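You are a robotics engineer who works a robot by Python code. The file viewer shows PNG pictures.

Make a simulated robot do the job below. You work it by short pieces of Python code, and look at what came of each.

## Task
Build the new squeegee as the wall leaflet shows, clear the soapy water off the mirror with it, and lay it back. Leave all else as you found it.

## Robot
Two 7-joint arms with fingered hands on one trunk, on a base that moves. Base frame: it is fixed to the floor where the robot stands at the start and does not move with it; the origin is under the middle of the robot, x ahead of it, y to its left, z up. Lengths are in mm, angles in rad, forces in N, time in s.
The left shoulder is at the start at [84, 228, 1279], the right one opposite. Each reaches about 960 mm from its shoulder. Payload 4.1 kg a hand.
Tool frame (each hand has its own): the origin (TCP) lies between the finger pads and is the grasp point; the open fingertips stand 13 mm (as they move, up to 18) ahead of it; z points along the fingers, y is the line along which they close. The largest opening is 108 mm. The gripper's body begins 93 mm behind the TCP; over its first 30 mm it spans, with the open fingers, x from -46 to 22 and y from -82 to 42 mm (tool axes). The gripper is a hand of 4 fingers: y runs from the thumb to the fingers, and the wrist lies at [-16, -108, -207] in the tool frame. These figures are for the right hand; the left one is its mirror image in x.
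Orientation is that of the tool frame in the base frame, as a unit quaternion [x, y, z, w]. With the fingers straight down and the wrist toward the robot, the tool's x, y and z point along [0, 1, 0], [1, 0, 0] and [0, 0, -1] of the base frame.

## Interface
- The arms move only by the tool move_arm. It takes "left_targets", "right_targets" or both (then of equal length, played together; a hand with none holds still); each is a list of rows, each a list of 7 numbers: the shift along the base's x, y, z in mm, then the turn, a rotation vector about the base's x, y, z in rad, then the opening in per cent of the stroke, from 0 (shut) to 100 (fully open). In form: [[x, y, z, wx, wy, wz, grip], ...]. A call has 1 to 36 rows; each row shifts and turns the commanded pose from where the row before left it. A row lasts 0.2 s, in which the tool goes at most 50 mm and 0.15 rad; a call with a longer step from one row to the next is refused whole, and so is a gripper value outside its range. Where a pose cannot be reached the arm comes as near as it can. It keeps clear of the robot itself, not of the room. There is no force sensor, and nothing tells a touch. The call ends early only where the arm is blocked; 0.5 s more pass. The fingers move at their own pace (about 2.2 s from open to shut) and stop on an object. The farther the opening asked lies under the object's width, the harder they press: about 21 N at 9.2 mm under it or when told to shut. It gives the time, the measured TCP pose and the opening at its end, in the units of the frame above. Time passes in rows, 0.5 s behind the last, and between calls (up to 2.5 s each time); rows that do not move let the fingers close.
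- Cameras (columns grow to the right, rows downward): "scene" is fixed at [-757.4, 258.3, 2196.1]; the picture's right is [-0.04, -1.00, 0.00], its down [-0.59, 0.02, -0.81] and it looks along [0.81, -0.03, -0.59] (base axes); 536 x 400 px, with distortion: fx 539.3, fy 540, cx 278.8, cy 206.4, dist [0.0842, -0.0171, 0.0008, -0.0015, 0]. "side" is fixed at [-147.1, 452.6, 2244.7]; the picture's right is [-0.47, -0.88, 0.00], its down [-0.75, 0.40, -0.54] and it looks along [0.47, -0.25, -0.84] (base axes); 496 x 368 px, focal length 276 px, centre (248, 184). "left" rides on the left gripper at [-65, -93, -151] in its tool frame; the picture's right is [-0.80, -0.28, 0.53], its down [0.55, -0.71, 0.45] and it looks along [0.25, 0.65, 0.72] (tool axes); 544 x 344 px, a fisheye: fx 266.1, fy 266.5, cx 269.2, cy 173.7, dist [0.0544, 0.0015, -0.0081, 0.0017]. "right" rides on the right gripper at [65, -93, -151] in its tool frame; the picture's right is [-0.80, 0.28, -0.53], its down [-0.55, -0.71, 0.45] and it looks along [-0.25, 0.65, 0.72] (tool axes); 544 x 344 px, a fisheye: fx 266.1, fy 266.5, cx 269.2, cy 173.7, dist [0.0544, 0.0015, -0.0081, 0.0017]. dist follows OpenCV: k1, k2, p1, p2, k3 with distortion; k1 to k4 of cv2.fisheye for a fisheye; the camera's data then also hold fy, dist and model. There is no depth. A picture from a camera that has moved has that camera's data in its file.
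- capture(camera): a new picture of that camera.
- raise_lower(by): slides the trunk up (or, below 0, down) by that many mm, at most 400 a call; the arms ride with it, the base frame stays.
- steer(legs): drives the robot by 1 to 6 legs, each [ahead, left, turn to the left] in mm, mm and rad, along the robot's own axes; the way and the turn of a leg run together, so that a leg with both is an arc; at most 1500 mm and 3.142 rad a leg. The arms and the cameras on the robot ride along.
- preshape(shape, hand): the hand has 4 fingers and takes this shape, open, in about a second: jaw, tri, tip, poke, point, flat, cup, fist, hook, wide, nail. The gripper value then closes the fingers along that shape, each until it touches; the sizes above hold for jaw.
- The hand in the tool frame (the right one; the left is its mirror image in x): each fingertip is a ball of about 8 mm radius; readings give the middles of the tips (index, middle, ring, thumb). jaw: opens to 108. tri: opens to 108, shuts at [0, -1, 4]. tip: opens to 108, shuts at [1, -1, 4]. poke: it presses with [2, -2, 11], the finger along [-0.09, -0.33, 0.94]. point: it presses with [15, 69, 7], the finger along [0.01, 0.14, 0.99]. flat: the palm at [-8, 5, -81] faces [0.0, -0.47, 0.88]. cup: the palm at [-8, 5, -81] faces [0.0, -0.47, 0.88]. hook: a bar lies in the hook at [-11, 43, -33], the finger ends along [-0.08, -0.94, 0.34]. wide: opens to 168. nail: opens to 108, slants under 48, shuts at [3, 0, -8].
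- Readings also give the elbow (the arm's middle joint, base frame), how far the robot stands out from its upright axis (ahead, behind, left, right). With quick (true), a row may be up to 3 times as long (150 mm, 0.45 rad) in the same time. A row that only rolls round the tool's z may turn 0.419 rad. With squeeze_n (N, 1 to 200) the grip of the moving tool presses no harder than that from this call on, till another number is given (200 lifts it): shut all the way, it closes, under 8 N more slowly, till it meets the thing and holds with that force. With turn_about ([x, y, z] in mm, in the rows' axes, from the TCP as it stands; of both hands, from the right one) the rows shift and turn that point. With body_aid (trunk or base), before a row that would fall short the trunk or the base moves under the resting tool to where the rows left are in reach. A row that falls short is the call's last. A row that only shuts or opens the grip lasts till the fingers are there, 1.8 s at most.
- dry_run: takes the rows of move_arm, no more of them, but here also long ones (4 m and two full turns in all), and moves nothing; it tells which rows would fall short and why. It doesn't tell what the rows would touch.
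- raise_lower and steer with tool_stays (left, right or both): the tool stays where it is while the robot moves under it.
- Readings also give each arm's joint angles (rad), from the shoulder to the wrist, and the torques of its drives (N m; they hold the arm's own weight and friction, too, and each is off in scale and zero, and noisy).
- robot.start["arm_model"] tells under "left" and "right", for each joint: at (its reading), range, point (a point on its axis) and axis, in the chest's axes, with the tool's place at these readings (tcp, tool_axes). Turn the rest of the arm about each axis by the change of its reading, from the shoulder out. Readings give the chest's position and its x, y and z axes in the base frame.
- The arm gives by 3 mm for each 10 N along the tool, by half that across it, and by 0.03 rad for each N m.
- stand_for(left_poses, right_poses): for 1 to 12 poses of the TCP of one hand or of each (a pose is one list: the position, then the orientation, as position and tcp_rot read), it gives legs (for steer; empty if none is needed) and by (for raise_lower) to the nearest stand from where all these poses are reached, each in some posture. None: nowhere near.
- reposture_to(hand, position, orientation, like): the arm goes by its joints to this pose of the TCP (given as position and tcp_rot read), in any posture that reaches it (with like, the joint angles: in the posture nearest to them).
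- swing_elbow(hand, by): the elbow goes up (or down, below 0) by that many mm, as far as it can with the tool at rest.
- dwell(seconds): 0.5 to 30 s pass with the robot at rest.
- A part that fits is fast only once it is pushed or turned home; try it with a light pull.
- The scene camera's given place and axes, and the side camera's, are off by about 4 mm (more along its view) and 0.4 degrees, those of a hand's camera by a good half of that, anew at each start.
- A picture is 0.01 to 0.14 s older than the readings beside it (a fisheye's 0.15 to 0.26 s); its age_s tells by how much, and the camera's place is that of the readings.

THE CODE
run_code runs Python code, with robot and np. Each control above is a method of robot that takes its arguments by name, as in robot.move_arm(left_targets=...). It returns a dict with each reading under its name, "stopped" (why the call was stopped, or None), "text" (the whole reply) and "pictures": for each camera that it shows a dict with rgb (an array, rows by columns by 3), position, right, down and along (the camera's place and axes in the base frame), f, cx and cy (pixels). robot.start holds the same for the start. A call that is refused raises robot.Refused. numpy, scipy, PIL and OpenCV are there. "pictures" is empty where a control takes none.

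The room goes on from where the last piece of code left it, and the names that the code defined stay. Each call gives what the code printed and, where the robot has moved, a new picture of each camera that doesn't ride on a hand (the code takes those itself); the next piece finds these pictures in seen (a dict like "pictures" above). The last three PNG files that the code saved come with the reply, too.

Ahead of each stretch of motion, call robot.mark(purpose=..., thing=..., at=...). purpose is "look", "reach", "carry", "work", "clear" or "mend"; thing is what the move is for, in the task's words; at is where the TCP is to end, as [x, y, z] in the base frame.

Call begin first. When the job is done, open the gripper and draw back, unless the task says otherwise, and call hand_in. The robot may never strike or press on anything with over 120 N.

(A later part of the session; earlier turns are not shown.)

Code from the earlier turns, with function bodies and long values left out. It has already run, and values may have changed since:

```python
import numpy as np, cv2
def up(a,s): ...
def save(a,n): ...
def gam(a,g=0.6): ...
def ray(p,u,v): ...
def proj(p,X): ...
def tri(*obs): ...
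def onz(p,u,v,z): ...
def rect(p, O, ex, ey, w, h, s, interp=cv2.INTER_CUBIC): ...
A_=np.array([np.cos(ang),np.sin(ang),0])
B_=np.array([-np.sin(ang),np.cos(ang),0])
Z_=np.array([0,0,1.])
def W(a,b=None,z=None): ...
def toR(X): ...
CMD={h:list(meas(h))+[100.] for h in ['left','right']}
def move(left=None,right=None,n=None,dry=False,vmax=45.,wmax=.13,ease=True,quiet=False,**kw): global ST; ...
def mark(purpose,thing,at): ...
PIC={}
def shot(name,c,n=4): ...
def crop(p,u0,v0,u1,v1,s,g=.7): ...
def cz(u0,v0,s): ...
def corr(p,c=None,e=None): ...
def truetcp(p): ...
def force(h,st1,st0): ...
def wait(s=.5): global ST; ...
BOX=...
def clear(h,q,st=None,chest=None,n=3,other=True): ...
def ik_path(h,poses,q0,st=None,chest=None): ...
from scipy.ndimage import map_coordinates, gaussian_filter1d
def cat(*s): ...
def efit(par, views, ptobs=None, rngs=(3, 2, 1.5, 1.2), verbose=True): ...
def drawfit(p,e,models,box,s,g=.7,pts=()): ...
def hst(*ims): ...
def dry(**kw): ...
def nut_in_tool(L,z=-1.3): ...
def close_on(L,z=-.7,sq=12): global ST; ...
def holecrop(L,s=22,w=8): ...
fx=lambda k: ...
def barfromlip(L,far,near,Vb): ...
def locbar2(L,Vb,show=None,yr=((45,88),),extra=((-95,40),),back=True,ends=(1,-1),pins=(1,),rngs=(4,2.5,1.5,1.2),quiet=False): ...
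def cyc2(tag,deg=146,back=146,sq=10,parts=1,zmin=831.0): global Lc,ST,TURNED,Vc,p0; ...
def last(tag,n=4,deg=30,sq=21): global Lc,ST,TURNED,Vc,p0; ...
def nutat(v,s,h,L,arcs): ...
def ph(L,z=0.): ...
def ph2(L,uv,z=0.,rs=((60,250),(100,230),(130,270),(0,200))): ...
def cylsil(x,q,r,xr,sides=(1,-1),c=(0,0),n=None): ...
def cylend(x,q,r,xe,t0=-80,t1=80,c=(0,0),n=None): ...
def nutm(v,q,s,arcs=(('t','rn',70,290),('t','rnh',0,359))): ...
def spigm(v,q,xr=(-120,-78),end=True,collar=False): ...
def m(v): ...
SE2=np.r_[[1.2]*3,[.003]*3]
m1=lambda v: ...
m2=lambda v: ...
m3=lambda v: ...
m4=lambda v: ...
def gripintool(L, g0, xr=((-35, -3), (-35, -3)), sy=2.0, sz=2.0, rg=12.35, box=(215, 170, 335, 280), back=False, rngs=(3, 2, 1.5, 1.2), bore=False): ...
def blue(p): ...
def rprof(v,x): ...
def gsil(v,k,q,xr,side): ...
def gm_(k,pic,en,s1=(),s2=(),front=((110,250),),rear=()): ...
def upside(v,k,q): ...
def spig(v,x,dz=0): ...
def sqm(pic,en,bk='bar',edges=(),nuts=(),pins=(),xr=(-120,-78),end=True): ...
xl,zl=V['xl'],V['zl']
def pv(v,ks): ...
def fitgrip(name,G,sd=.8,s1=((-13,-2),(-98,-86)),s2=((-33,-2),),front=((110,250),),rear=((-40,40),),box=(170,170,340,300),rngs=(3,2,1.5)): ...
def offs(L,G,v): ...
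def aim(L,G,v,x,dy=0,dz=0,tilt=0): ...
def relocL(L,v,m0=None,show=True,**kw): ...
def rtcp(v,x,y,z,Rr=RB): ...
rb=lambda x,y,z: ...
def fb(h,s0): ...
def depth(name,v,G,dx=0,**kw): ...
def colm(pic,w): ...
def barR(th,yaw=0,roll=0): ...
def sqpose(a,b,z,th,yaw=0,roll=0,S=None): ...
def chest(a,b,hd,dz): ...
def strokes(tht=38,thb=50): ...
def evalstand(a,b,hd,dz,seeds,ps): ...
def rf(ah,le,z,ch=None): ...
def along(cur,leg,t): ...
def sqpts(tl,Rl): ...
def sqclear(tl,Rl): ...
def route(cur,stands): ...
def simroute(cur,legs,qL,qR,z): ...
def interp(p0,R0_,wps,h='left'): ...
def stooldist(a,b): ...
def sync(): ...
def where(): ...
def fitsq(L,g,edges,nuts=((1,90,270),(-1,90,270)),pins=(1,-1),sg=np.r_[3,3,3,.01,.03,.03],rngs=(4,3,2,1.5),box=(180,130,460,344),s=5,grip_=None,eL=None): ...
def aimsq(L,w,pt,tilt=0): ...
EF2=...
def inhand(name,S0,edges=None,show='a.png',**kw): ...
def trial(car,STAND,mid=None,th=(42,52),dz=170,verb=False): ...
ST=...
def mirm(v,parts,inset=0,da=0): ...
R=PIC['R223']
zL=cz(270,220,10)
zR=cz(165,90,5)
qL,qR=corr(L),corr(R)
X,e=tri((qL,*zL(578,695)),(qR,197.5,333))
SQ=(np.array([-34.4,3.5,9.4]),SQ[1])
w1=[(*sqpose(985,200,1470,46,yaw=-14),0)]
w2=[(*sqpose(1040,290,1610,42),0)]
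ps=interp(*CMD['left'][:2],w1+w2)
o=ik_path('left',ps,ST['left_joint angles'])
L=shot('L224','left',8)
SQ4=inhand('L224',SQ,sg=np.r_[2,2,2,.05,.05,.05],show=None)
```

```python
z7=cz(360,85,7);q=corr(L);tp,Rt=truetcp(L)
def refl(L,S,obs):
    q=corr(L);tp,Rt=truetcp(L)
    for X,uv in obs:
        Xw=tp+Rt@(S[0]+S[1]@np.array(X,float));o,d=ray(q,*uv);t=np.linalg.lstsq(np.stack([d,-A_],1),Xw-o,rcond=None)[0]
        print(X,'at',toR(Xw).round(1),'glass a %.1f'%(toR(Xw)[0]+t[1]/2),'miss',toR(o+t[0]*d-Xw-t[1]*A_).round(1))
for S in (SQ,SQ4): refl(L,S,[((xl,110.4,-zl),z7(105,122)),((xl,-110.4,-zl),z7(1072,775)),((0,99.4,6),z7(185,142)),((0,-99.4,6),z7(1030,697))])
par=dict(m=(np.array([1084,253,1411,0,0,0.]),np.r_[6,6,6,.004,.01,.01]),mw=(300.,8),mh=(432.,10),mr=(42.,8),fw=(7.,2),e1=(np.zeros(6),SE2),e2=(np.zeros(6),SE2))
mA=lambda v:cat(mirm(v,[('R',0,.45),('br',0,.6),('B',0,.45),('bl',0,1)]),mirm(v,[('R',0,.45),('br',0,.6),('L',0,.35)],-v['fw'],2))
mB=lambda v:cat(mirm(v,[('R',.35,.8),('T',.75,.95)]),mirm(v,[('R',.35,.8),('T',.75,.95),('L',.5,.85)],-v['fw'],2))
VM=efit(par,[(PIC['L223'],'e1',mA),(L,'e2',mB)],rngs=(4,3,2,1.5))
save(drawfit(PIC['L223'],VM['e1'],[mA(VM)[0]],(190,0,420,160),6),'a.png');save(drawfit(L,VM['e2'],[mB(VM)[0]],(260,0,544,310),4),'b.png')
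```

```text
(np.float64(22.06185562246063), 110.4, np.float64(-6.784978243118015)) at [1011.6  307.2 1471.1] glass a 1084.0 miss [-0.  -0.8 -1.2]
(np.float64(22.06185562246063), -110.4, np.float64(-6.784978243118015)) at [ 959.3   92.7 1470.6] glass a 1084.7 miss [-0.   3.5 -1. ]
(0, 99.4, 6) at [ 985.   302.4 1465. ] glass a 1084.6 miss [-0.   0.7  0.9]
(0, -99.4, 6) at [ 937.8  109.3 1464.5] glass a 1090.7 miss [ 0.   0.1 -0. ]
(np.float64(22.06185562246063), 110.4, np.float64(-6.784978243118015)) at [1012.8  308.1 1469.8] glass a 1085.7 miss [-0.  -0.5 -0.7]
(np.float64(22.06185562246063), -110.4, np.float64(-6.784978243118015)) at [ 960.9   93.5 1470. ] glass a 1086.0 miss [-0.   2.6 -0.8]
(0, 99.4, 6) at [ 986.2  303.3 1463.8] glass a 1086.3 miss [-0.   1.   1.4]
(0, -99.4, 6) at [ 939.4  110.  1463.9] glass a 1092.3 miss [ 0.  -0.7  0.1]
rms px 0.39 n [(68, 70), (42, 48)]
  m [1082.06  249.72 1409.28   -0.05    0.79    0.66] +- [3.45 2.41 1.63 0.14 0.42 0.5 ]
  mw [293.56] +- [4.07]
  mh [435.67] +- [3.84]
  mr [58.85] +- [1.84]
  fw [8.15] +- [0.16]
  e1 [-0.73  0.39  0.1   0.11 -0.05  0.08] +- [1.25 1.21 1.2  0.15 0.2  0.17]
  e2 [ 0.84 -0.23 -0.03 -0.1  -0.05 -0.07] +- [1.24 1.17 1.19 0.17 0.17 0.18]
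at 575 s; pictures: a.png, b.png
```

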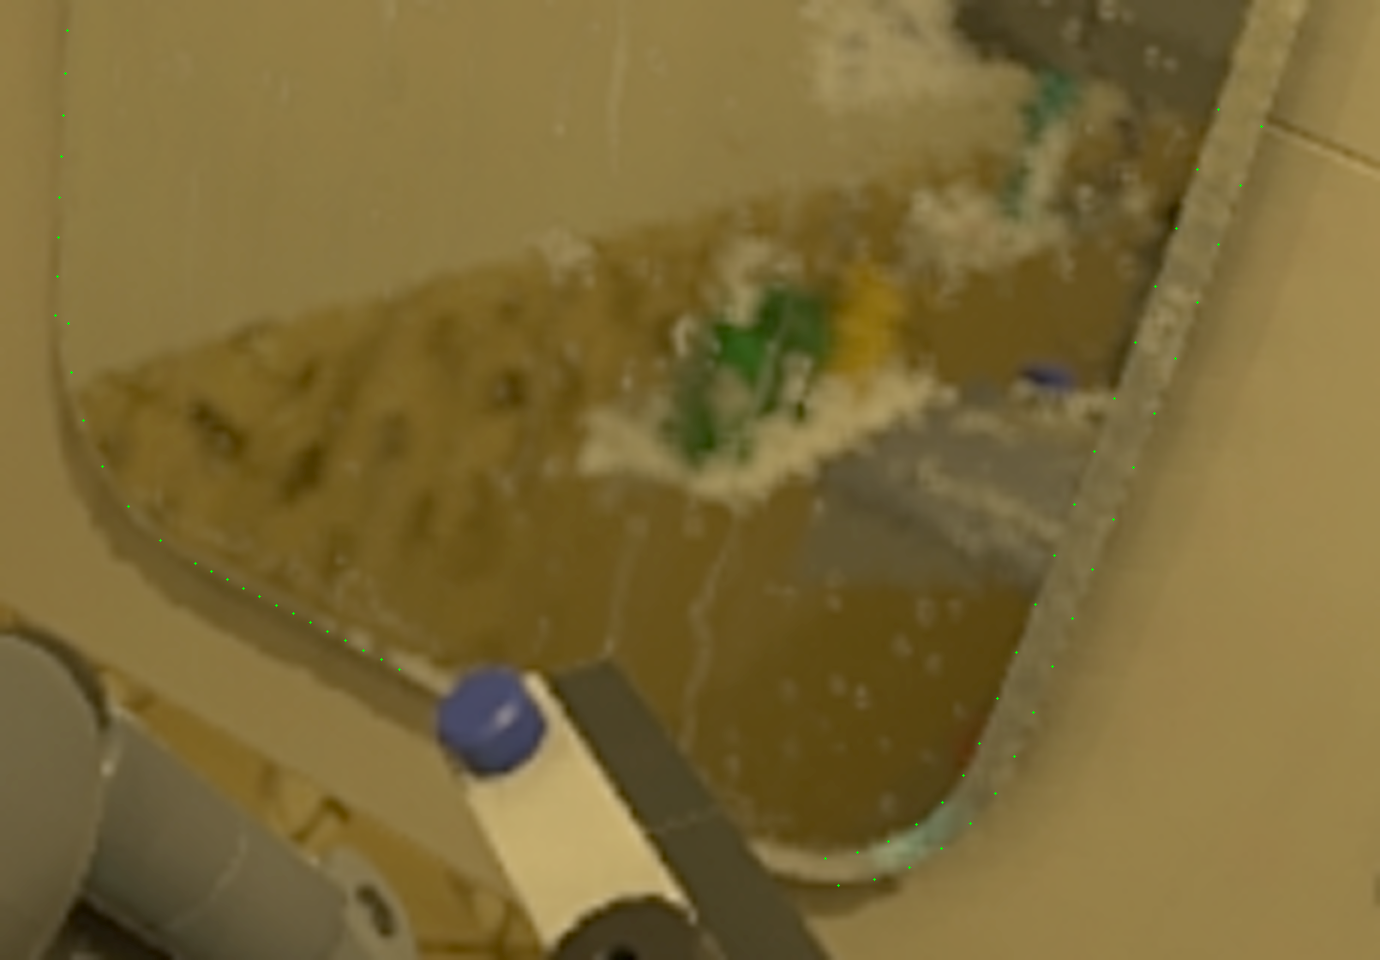

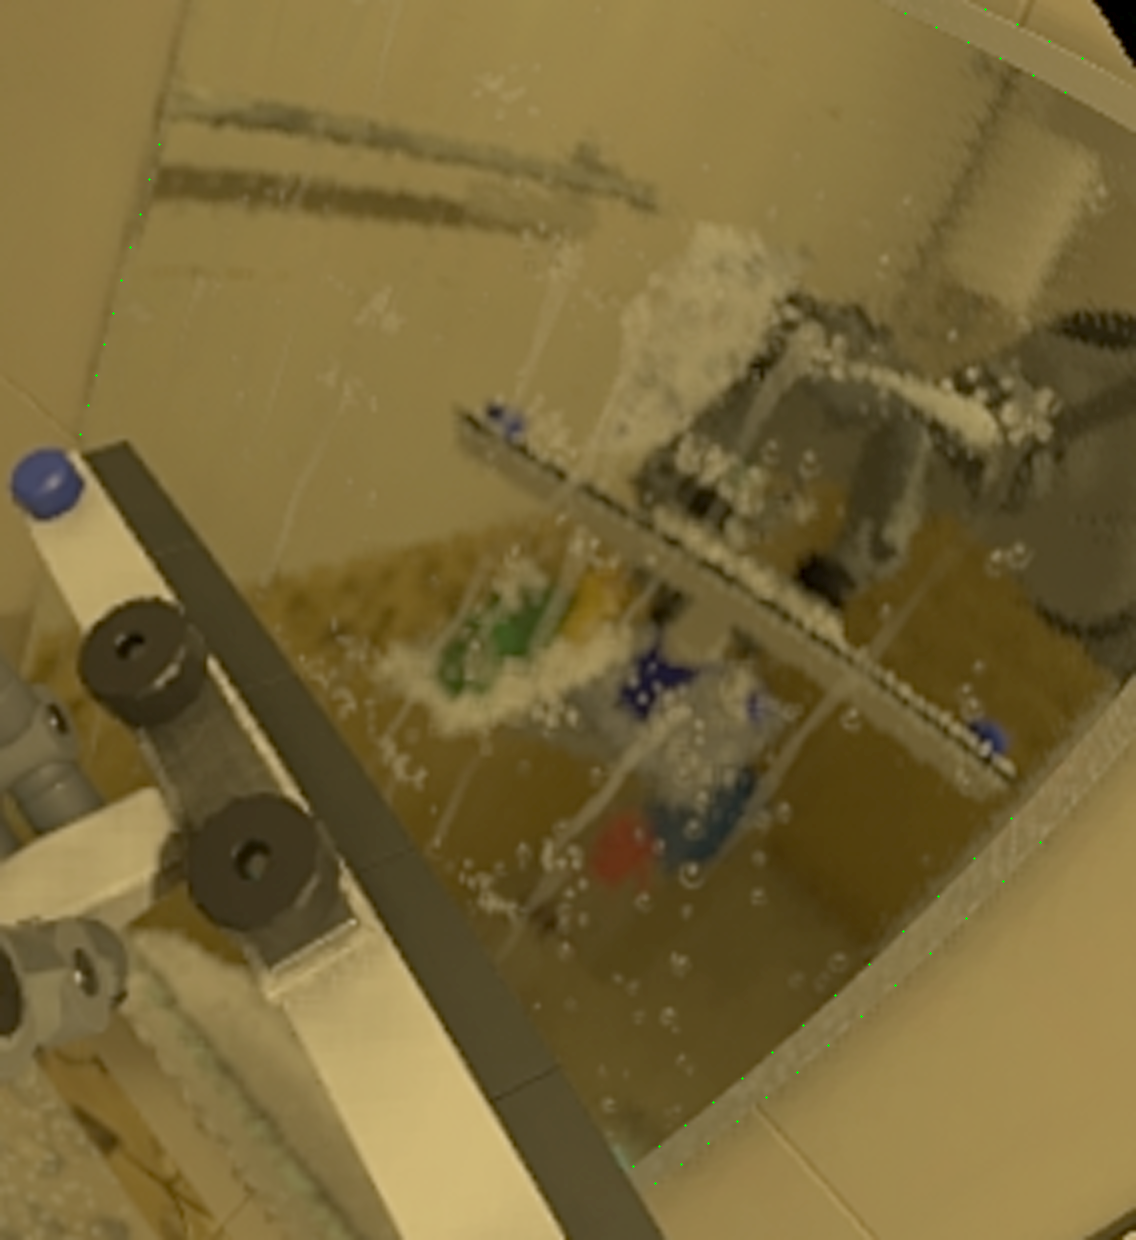

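```python
SQ=(np.array([-34.5,4.0,10.2]),SQ4[1])
w2=[(*sqpose(1050,288,1612,42),0)]
move(left=w2,vmax=35,wmax=.1)
wait(.5);L=shot('L225','left',8);save(up(gam(L['rgb'],.8),2),'a.png')
SQ5=inhand('L225',SQ,sg=np.r_[2,2,2,.05,.05,.05],show=None)
save(gam(rect(corr(L),W(1085,450,1690),-B_,-Z_,400,250,3.4),.8),'b.png')
```

```text
rows 7 clock 576.8
left pos [1001.8  284.9 1580.9] err [ 1.4 -0.8  1.2] rot err mrad [ 5.9  5.1 -2.8] gap 17.8 elbow [ 530.3  256.9 1541.1] q [1.695, 0.731, -1.096, 1.185, 0.695, -1.461, 2.218]
   tips [[-8.5, 15.8, 4.1], [8.9, 16.6, 4.0], [28.9, 14.7, 1.3], [-0.3, -12.8, 2.5]] tq [27.32, 7.86, 7.8, -0.78, -1.67, 0.82, 0.11]
bar [1031.51, 288.59, 1600.79, 0.02, -47.64, -0.36]; 
in tool [-34.6, 4.1, 10.4] x [-0.997, 0.052, 0.052] y [0.053, 0.998, 0.018]
tips on neck [[-25.7, 12.9, 5.2], [-43.0, 14.6, 4.5], [-63.2, 13.7, 6.1], [-35.5, -15.2, 5.8]] lip [-56.2, 5.2, 18.4]
at 577 s; pictures: scene, side, a.png, b.png
```

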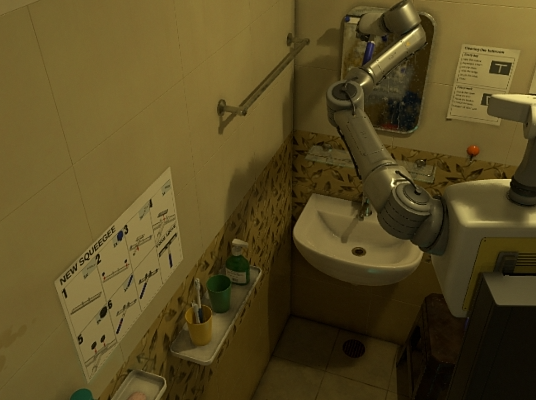

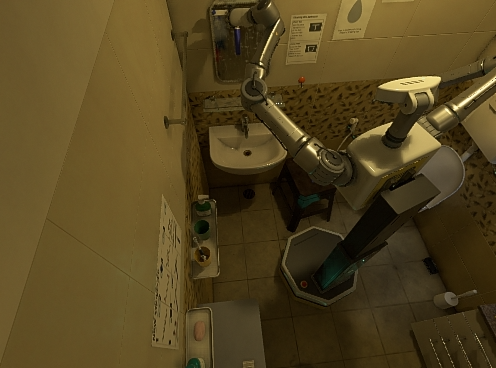

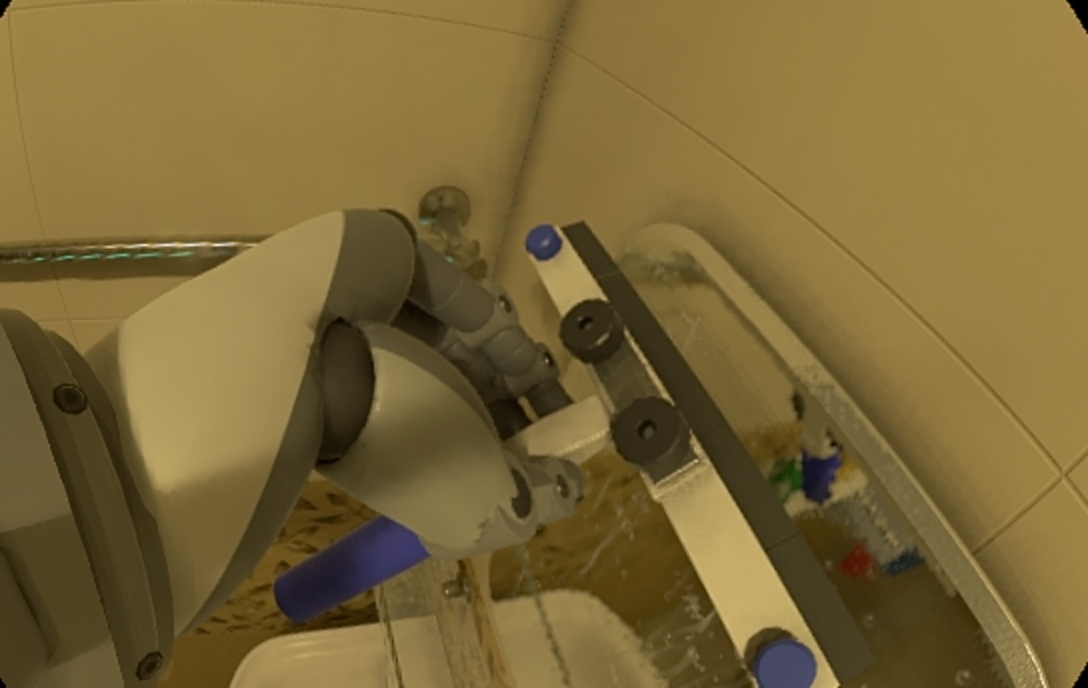

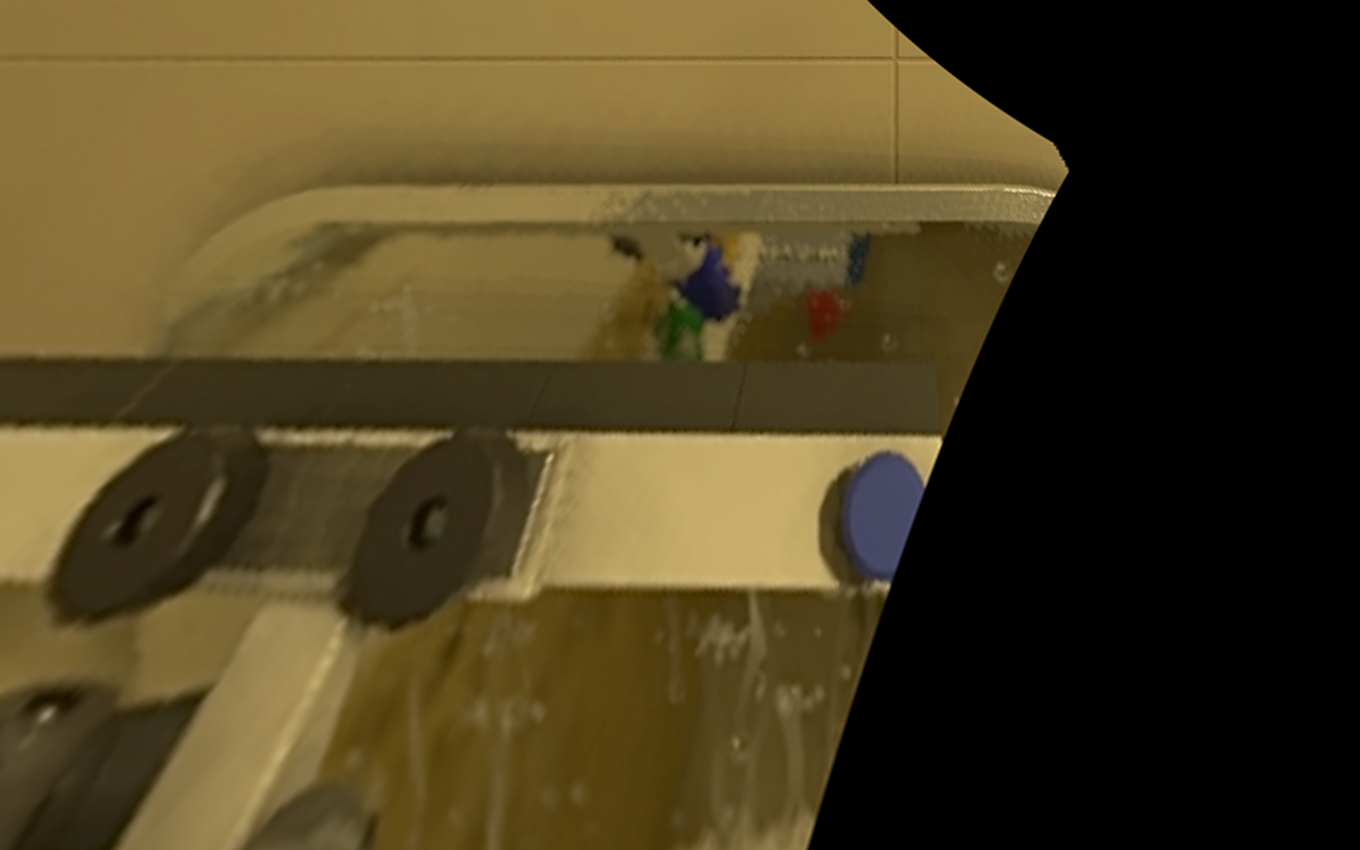

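```python
save(crop(L,295,100,440,240,9,.8),'a.png');save(crop(L,400,200,544,344,9,.7),'b.png')
print(toR(corr(L)['position']))
tp,Rt=truetcp(L);print([toR(tp+Rt@(SQ5[0]+SQ5[1]@[xl,s*110.4,-zl])).round(1) for s in(1,-1)])
save(crop(PIC['L223'],320,90,390,160,16,.8),'c.png')
```

```text
[ 922.6  187.1 1720.5]
[array([1052. ,  398.8, 1612.8]), array([1050.8,  178. , 1612.2])]
at 577 s; pictures: a.png, b.png, c.png
```

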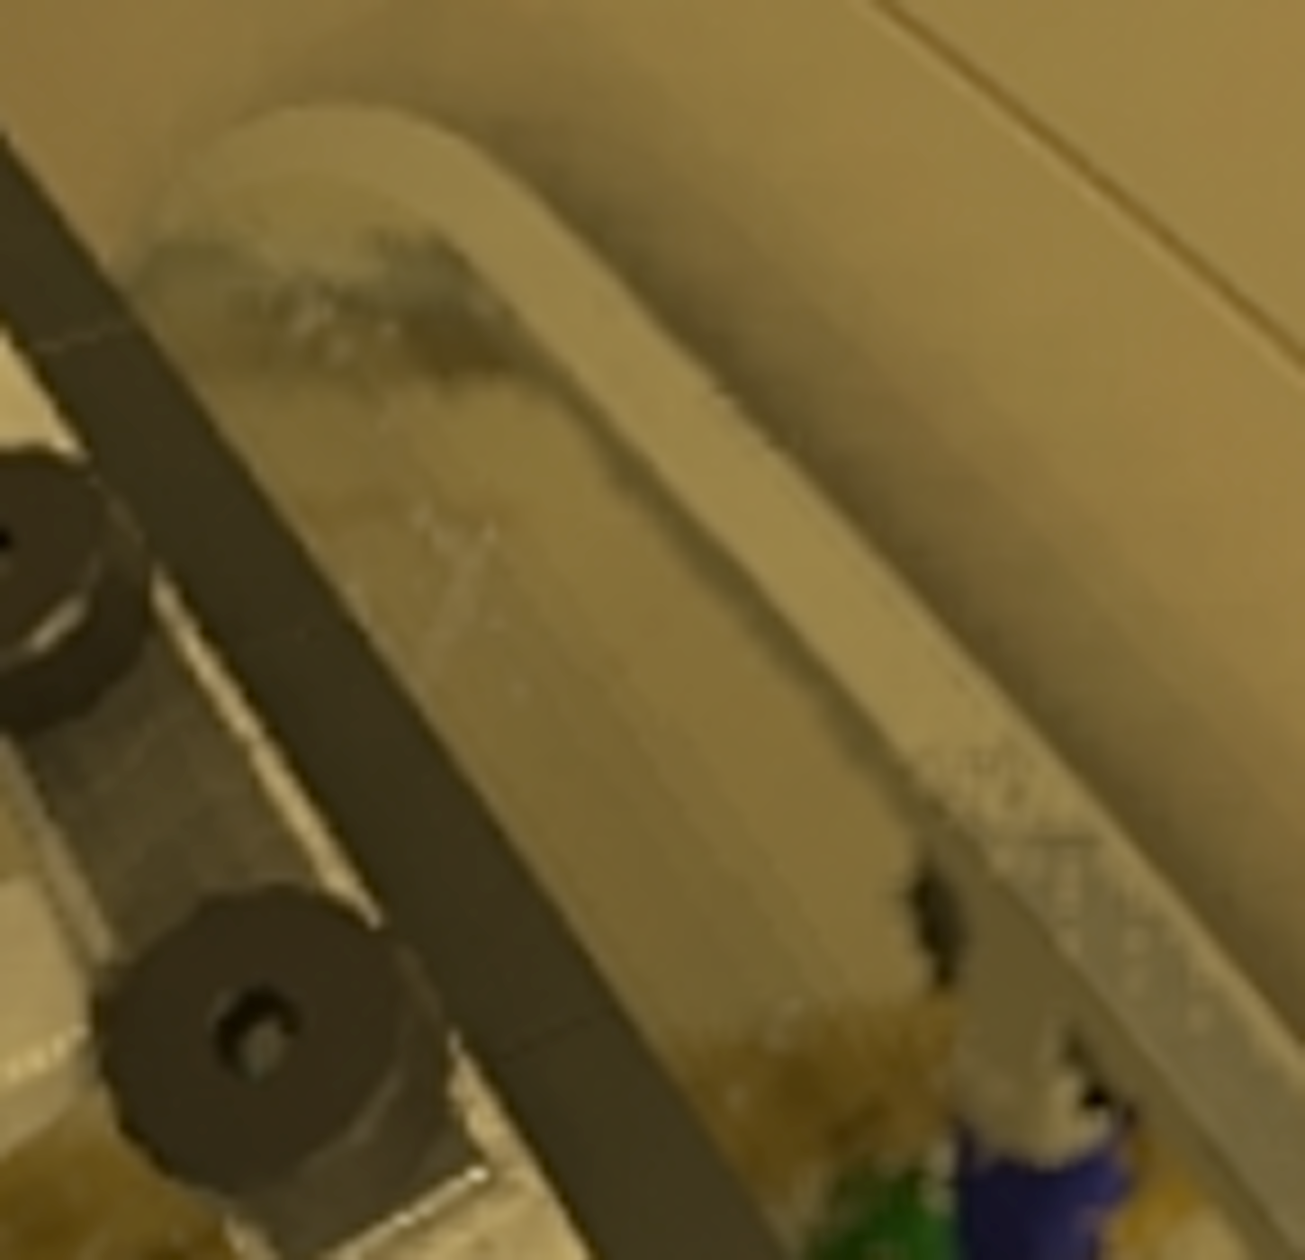

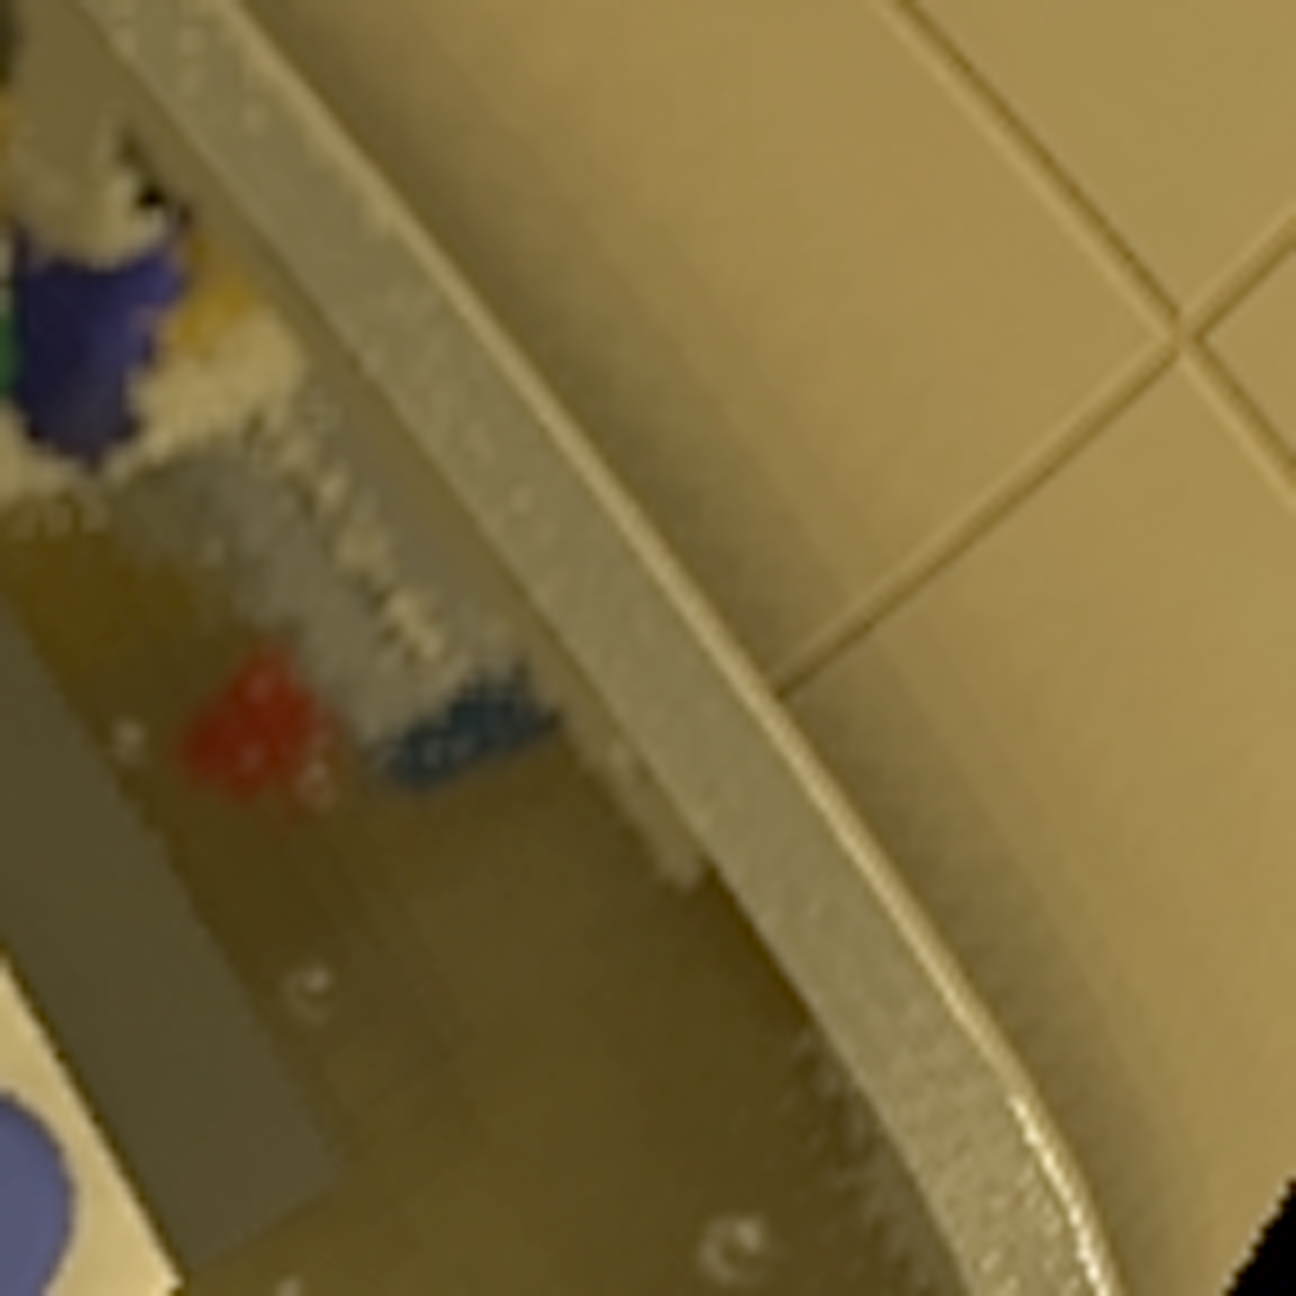

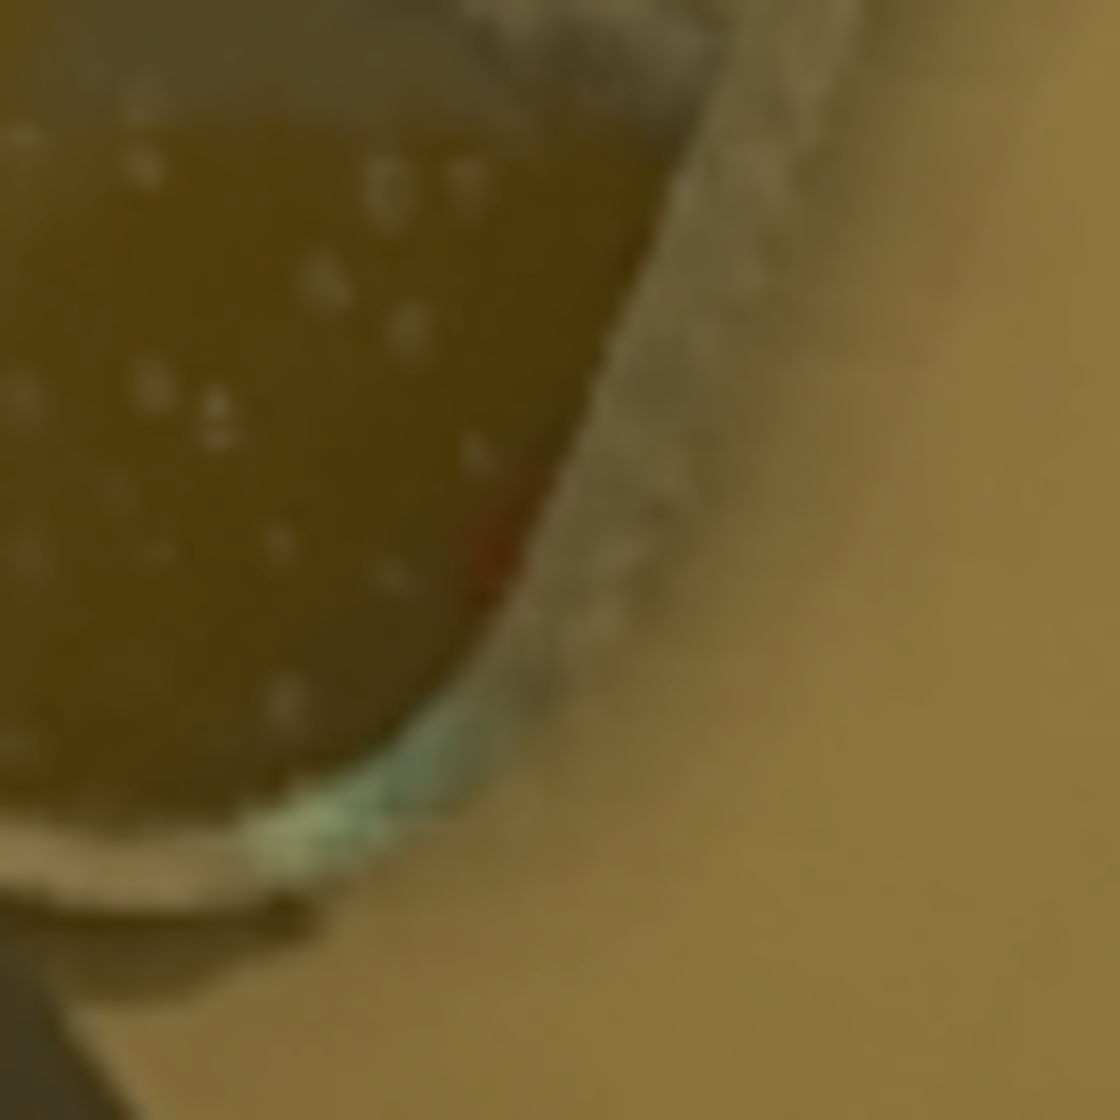

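```python
SQ=SQ5
def lipends(L,S):
    tp,Rt=truetcp(L);return [toR(tp+Rt@(S[0]+S[1]@[xl,s*110.4,-zl])) for s in(1,-1)]
OFF=np.array([1.4,0.3,.5])
mark('reach','the top of the mirror with the new squeegee',sqpose(1085,294,1626,36)[0])
p1,R1_=sqpose(1078-OFF[0],294,1615,36,yaw=.3)
print(dry(left=[(p1,R1_,0)]+[(*sqpose(1087,b,z,t),0) for b,z,t in((294,1627,36),(294,1290,36),(294,1188,51))]))
move(left=[(p1,R1_,0)],n=5)
wait(.5);L=shot('L226','left',8);STW0=ST
SQ6=inhand('L226',SQ,sg=np.r_[2,2,2,.05,.05,.05],show=None);print(lipends(L,SQ6))
save(crop(L,270,90,480,344,5,.7),'a.png')
```

```text
every row is in reach
rows 5 clock 578.8
left pos [1031.7  290.3 1579.6] err [ 1.2 -1.   1.9] rot err mrad [ 1.1  3.9 -3.6] gap 17.8 elbow [ 539.4  247.4 1525.3] q [1.672, 0.682, -1.103, 1.096, 0.604, -1.34, 2.29]
   tips [[-8.5, 15.8, 4.1], [8.9, 16.6, 4.0], [28.9, 14.7, 1.3], [-1.1, -12.6, 1.5]] tq [27.92, 7.91, 7.64, -0.74, -1.67, 0.76, 0.11]
bar [1059.92, 293.12, 1604.32, -0.29, -54.07, 0.05]; 
in tool [-34.6, 3.9, 10.0] x [-0.997, 0.056, 0.05] y [0.057, 0.998, 0.026]
tips on neck [[-25.7, 13.2, 5.0], [-43.0, 15.0, 4.3], [-63.2, 14.2, 5.9], [-34.8, -14.8, 6.4]] lip [-56.3, 4.9, 17.9]
[array([1078.5,  403.6, 1617.7]), array([1078.2,  182.8, 1618.7])]
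at 579 s; pictures: scene, side, a.png
```

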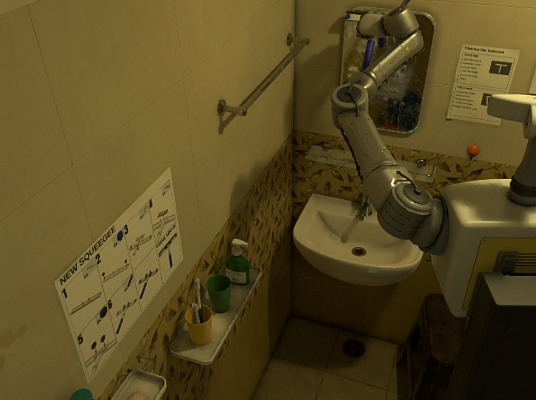

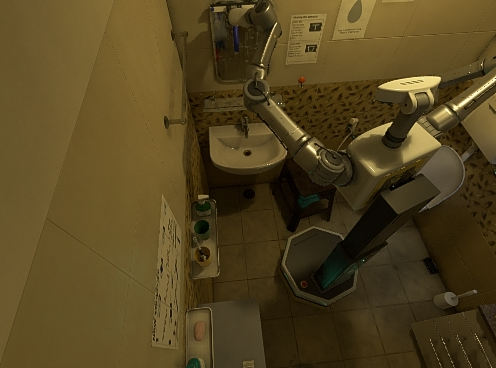

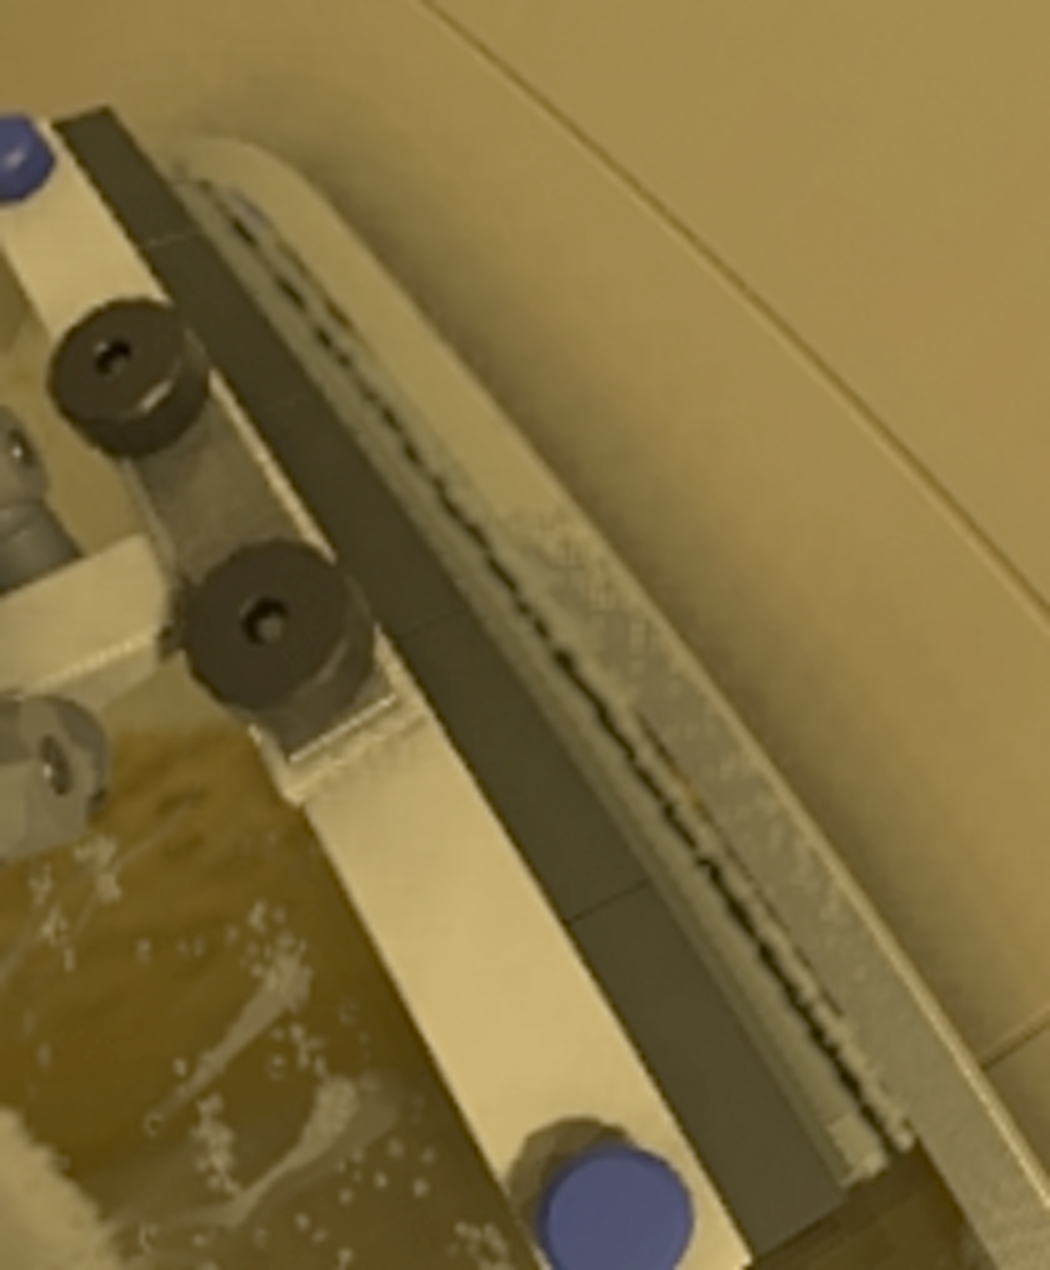

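```python
def gapscan(L,S,ys=np.linspace(-100,80,10),ts=np.arange(0,30,.25),show=True):
    q=corr(L);tp,Rt=truetcp(L);g=cv2.GaussianBlur(L['rgb'].astype(np.float32).mean(2),(0,0),.5);out=[]
    for y in ys:
        pr=0
        for dy in np.linspace(-8,8,9):
            X=tp+Rt@(S[0]+S[1]@[xl,y+dy,-zl]);uv=proj(q,X+ts[:,None]*A_);pr=pr+map_coordinates(g,[uv[:,1],uv[:,0]],order=1,mode='nearest')/9
        out.append(pr)
    out=np.array(out);m=ts>4;i=out[:,m].argmin(1);print('gap',(ts[m][i]/2).round(1).tolist())
    return out
o=gapscan(L,SQ6)
tp,Rt=truetcp(L);X0=tp+Rt@(SQ6[0]+SQ6[1]@[xl,115,-zl]);ey=-(Rt@SQ6[1])[:,1]
save(gam(rect(corr(L),X0+30*A_,ey,-A_,230,50,6),.7),'a.png')
save(gam(rect(corr(L),W(1085,450,1690),-B_,-Z_,400,150,3.4),.8),'b.png')
```

```text
gap [6.4, 6.1, 5.9, 5.6, 5.4, 5.1, 5.4, 5.0, 4.6, 4.4]
at 579 s; pictures: a.png, b.png
```

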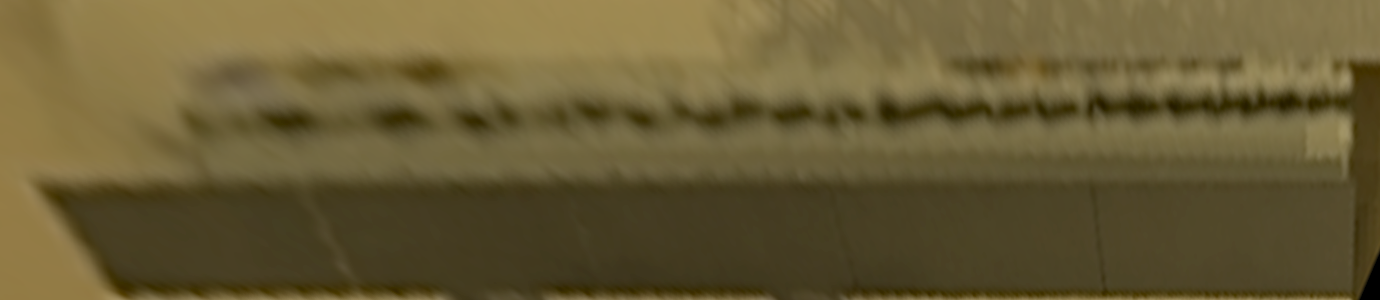

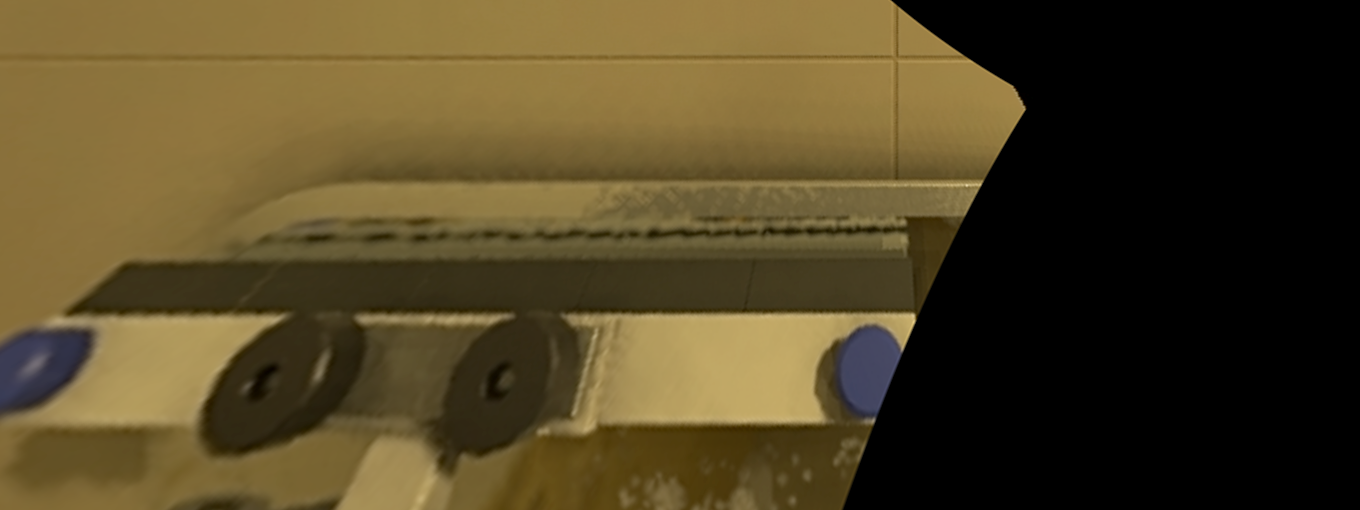

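```python
YW=.9
pa,Ra=sqpose(1079.5,295,1623.5,36,yaw=YW,roll=.2);pb,Rb=sqpose(1085,295,1623.5,36,yaw=YW,roll=.2)
mark('work','set the new squeegee on the mirror',pb)
move(left=[(pa,Ra,0),(pb,Rb,0)],n=5)
wait(.5);L=shot('L227','left',8)
SQ7=inhand('L227',SQ6,edges=EF2[1:],sg=np.r_[2,2,2,.05,.05,.05],show='b.png');print(lipends(L,SQ7),force('left',ST,STW0))
save(crop(L,270,90,480,344,5,.7),'a.png')
```

```text
rows 5 clock 580.8
left pos [1039.   293.6 1588.9] err [0.1 1.7 2.7] rot err mrad [ 1.  -3.1  3.2] gap 17.8 elbow [ 547.5  232.9 1533.4] q [1.698, 0.644, -1.114, 1.012, 0.6, -1.321, 2.278]
   tips [[-8.5, 15.8, 4.1], [8.9, 16.6, 4.0], [28.9, 14.7, 1.3], [0.1, -12.5, 2.4]] tq [28.03, 7.68, 7.06, -0.75, -1.59, 0.92, 0.08]
bar [1065.76, 295.61, 1612.52, 0.41, -55.18, 0.82]; 
in tool [-34.8, 3.8, 9.0] x [-0.998, 0.057, 0.034] y [0.058, 0.998, 0.026]
tips on neck [[-25.7, 13.3, 4.4], [-43.0, 15.1, 4.0], [-63.2, 14.3, 5.9], [-34.6, -15.2, 5.5]] lip [-56.6, 4.9, 16.6]
[array([1082.2,  406.3, 1626.7]), array([1085.6,  185.5, 1626.8])] [-1.9 -0.4  0.2]
at 581 s; pictures: scene, side, b.png, a.png
```

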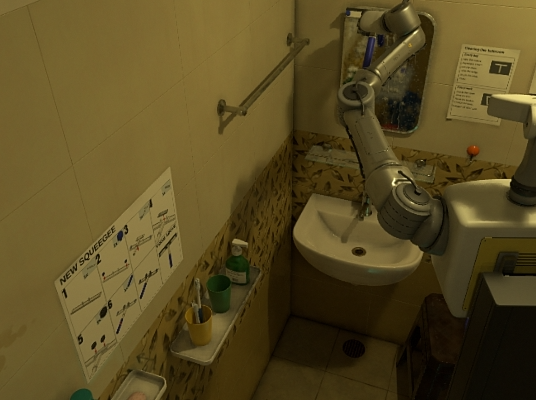

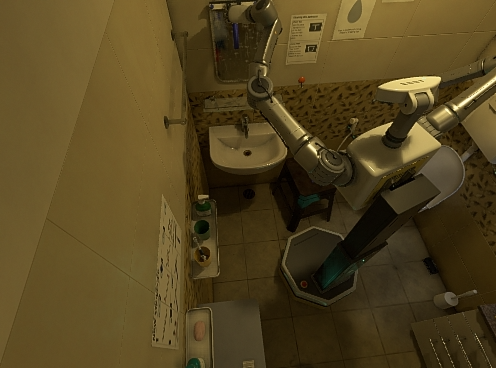

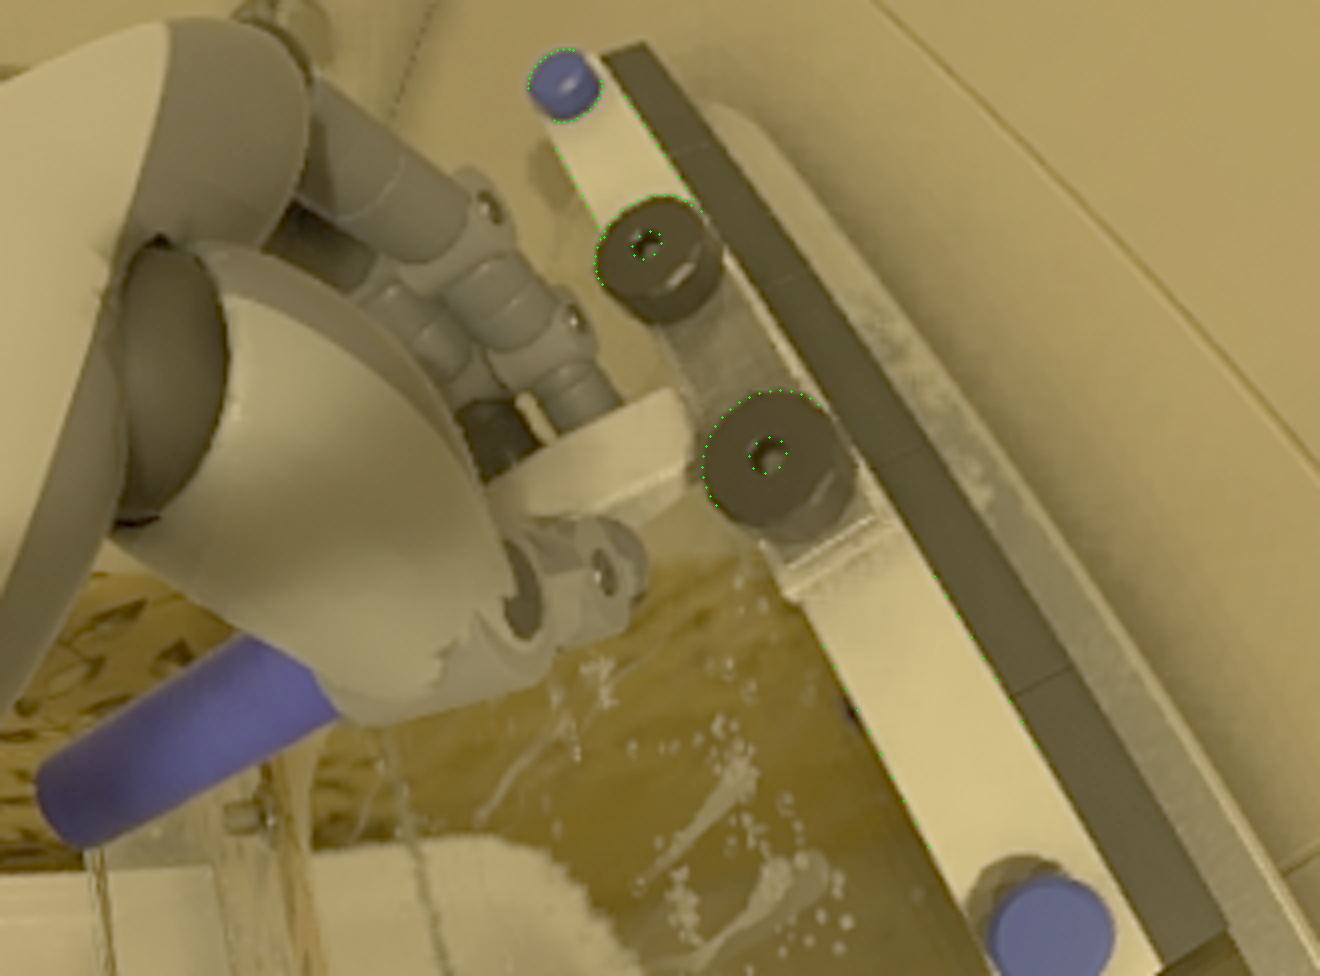

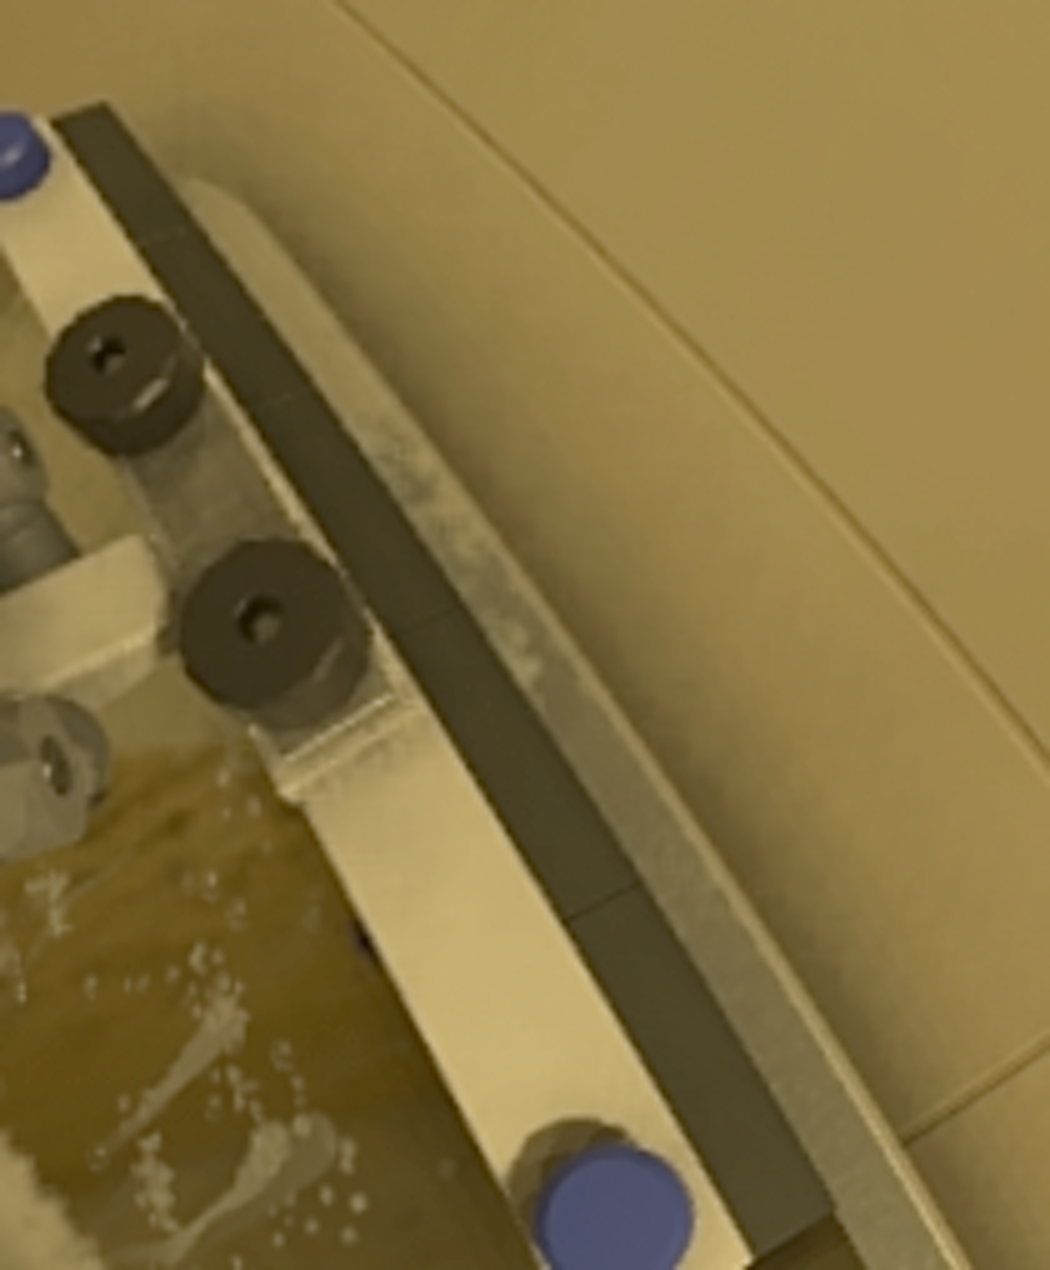

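```python
mark('work','clear the soapy water off the mirror, left stroke',sqpose(1086,295,1188,51)[0])
move(left=[(*sqpose(1086.3,295,1610,36,yaw=YW-.2,roll=.2),0),(*sqpose(1086.8,295,1490,36,yaw=YW-.2,roll=.2),0)],vmax=22)
L=shot('L228','left',6)
SQ8=inhand('L228',SQ7,edges=EF2[1:],sg=np.r_[2,2,2,.05,.05,.05],show=None);print(lipends(L,SQ8))
save(up(gam(L['rgb'],.8),2),'a.png');save(gam(rect(corr(L),W(1084,450,1690),-B_,-Z_,400,300,3.4),.8),'b.png')
```

```text
rows 8 clock 583.5
left pos [1041.8  292.  1453.7] err [ 1.1 -0.   1. ] rot err mrad [ 1.8 -1.   0.5] gap 18.0 elbow [ 535.8  268.3 1456.6] q [1.497, 0.688, -1.182, 1.208, 0.475, -1.283, 2.485]
   tips [[-8.5, 15.8, 4.1], [8.9, 16.6, 4.0], [27.8, 14.6, 0.6], [-0.2, -12.4, 3.0]] tq [28.82, 7.74, 8.74, -1.05, -1.44, 0.64, 0.01]
bar [1066.52, 293.93, 1479.78, -0.86, -58.64, 0.71]; 
in tool [-35.0, 4.2, 6.8] x [-0.997, 0.069, -0.026] y [0.068, 0.997, 0.037]
tips on neck [[-25.5, 13.3, 3.9], [-42.8, 15.3, 4.5], [-61.7, 14.5, 8.4], [-35.7, -14.3, 4.2]] lip [-57.2, 5.5, 13.0]
[array([1083.4,  404.6, 1493.1]), array([1084.2,  183.9, 1497.1])]
at 583 s; pictures: scene, side, a.png, b.png
```

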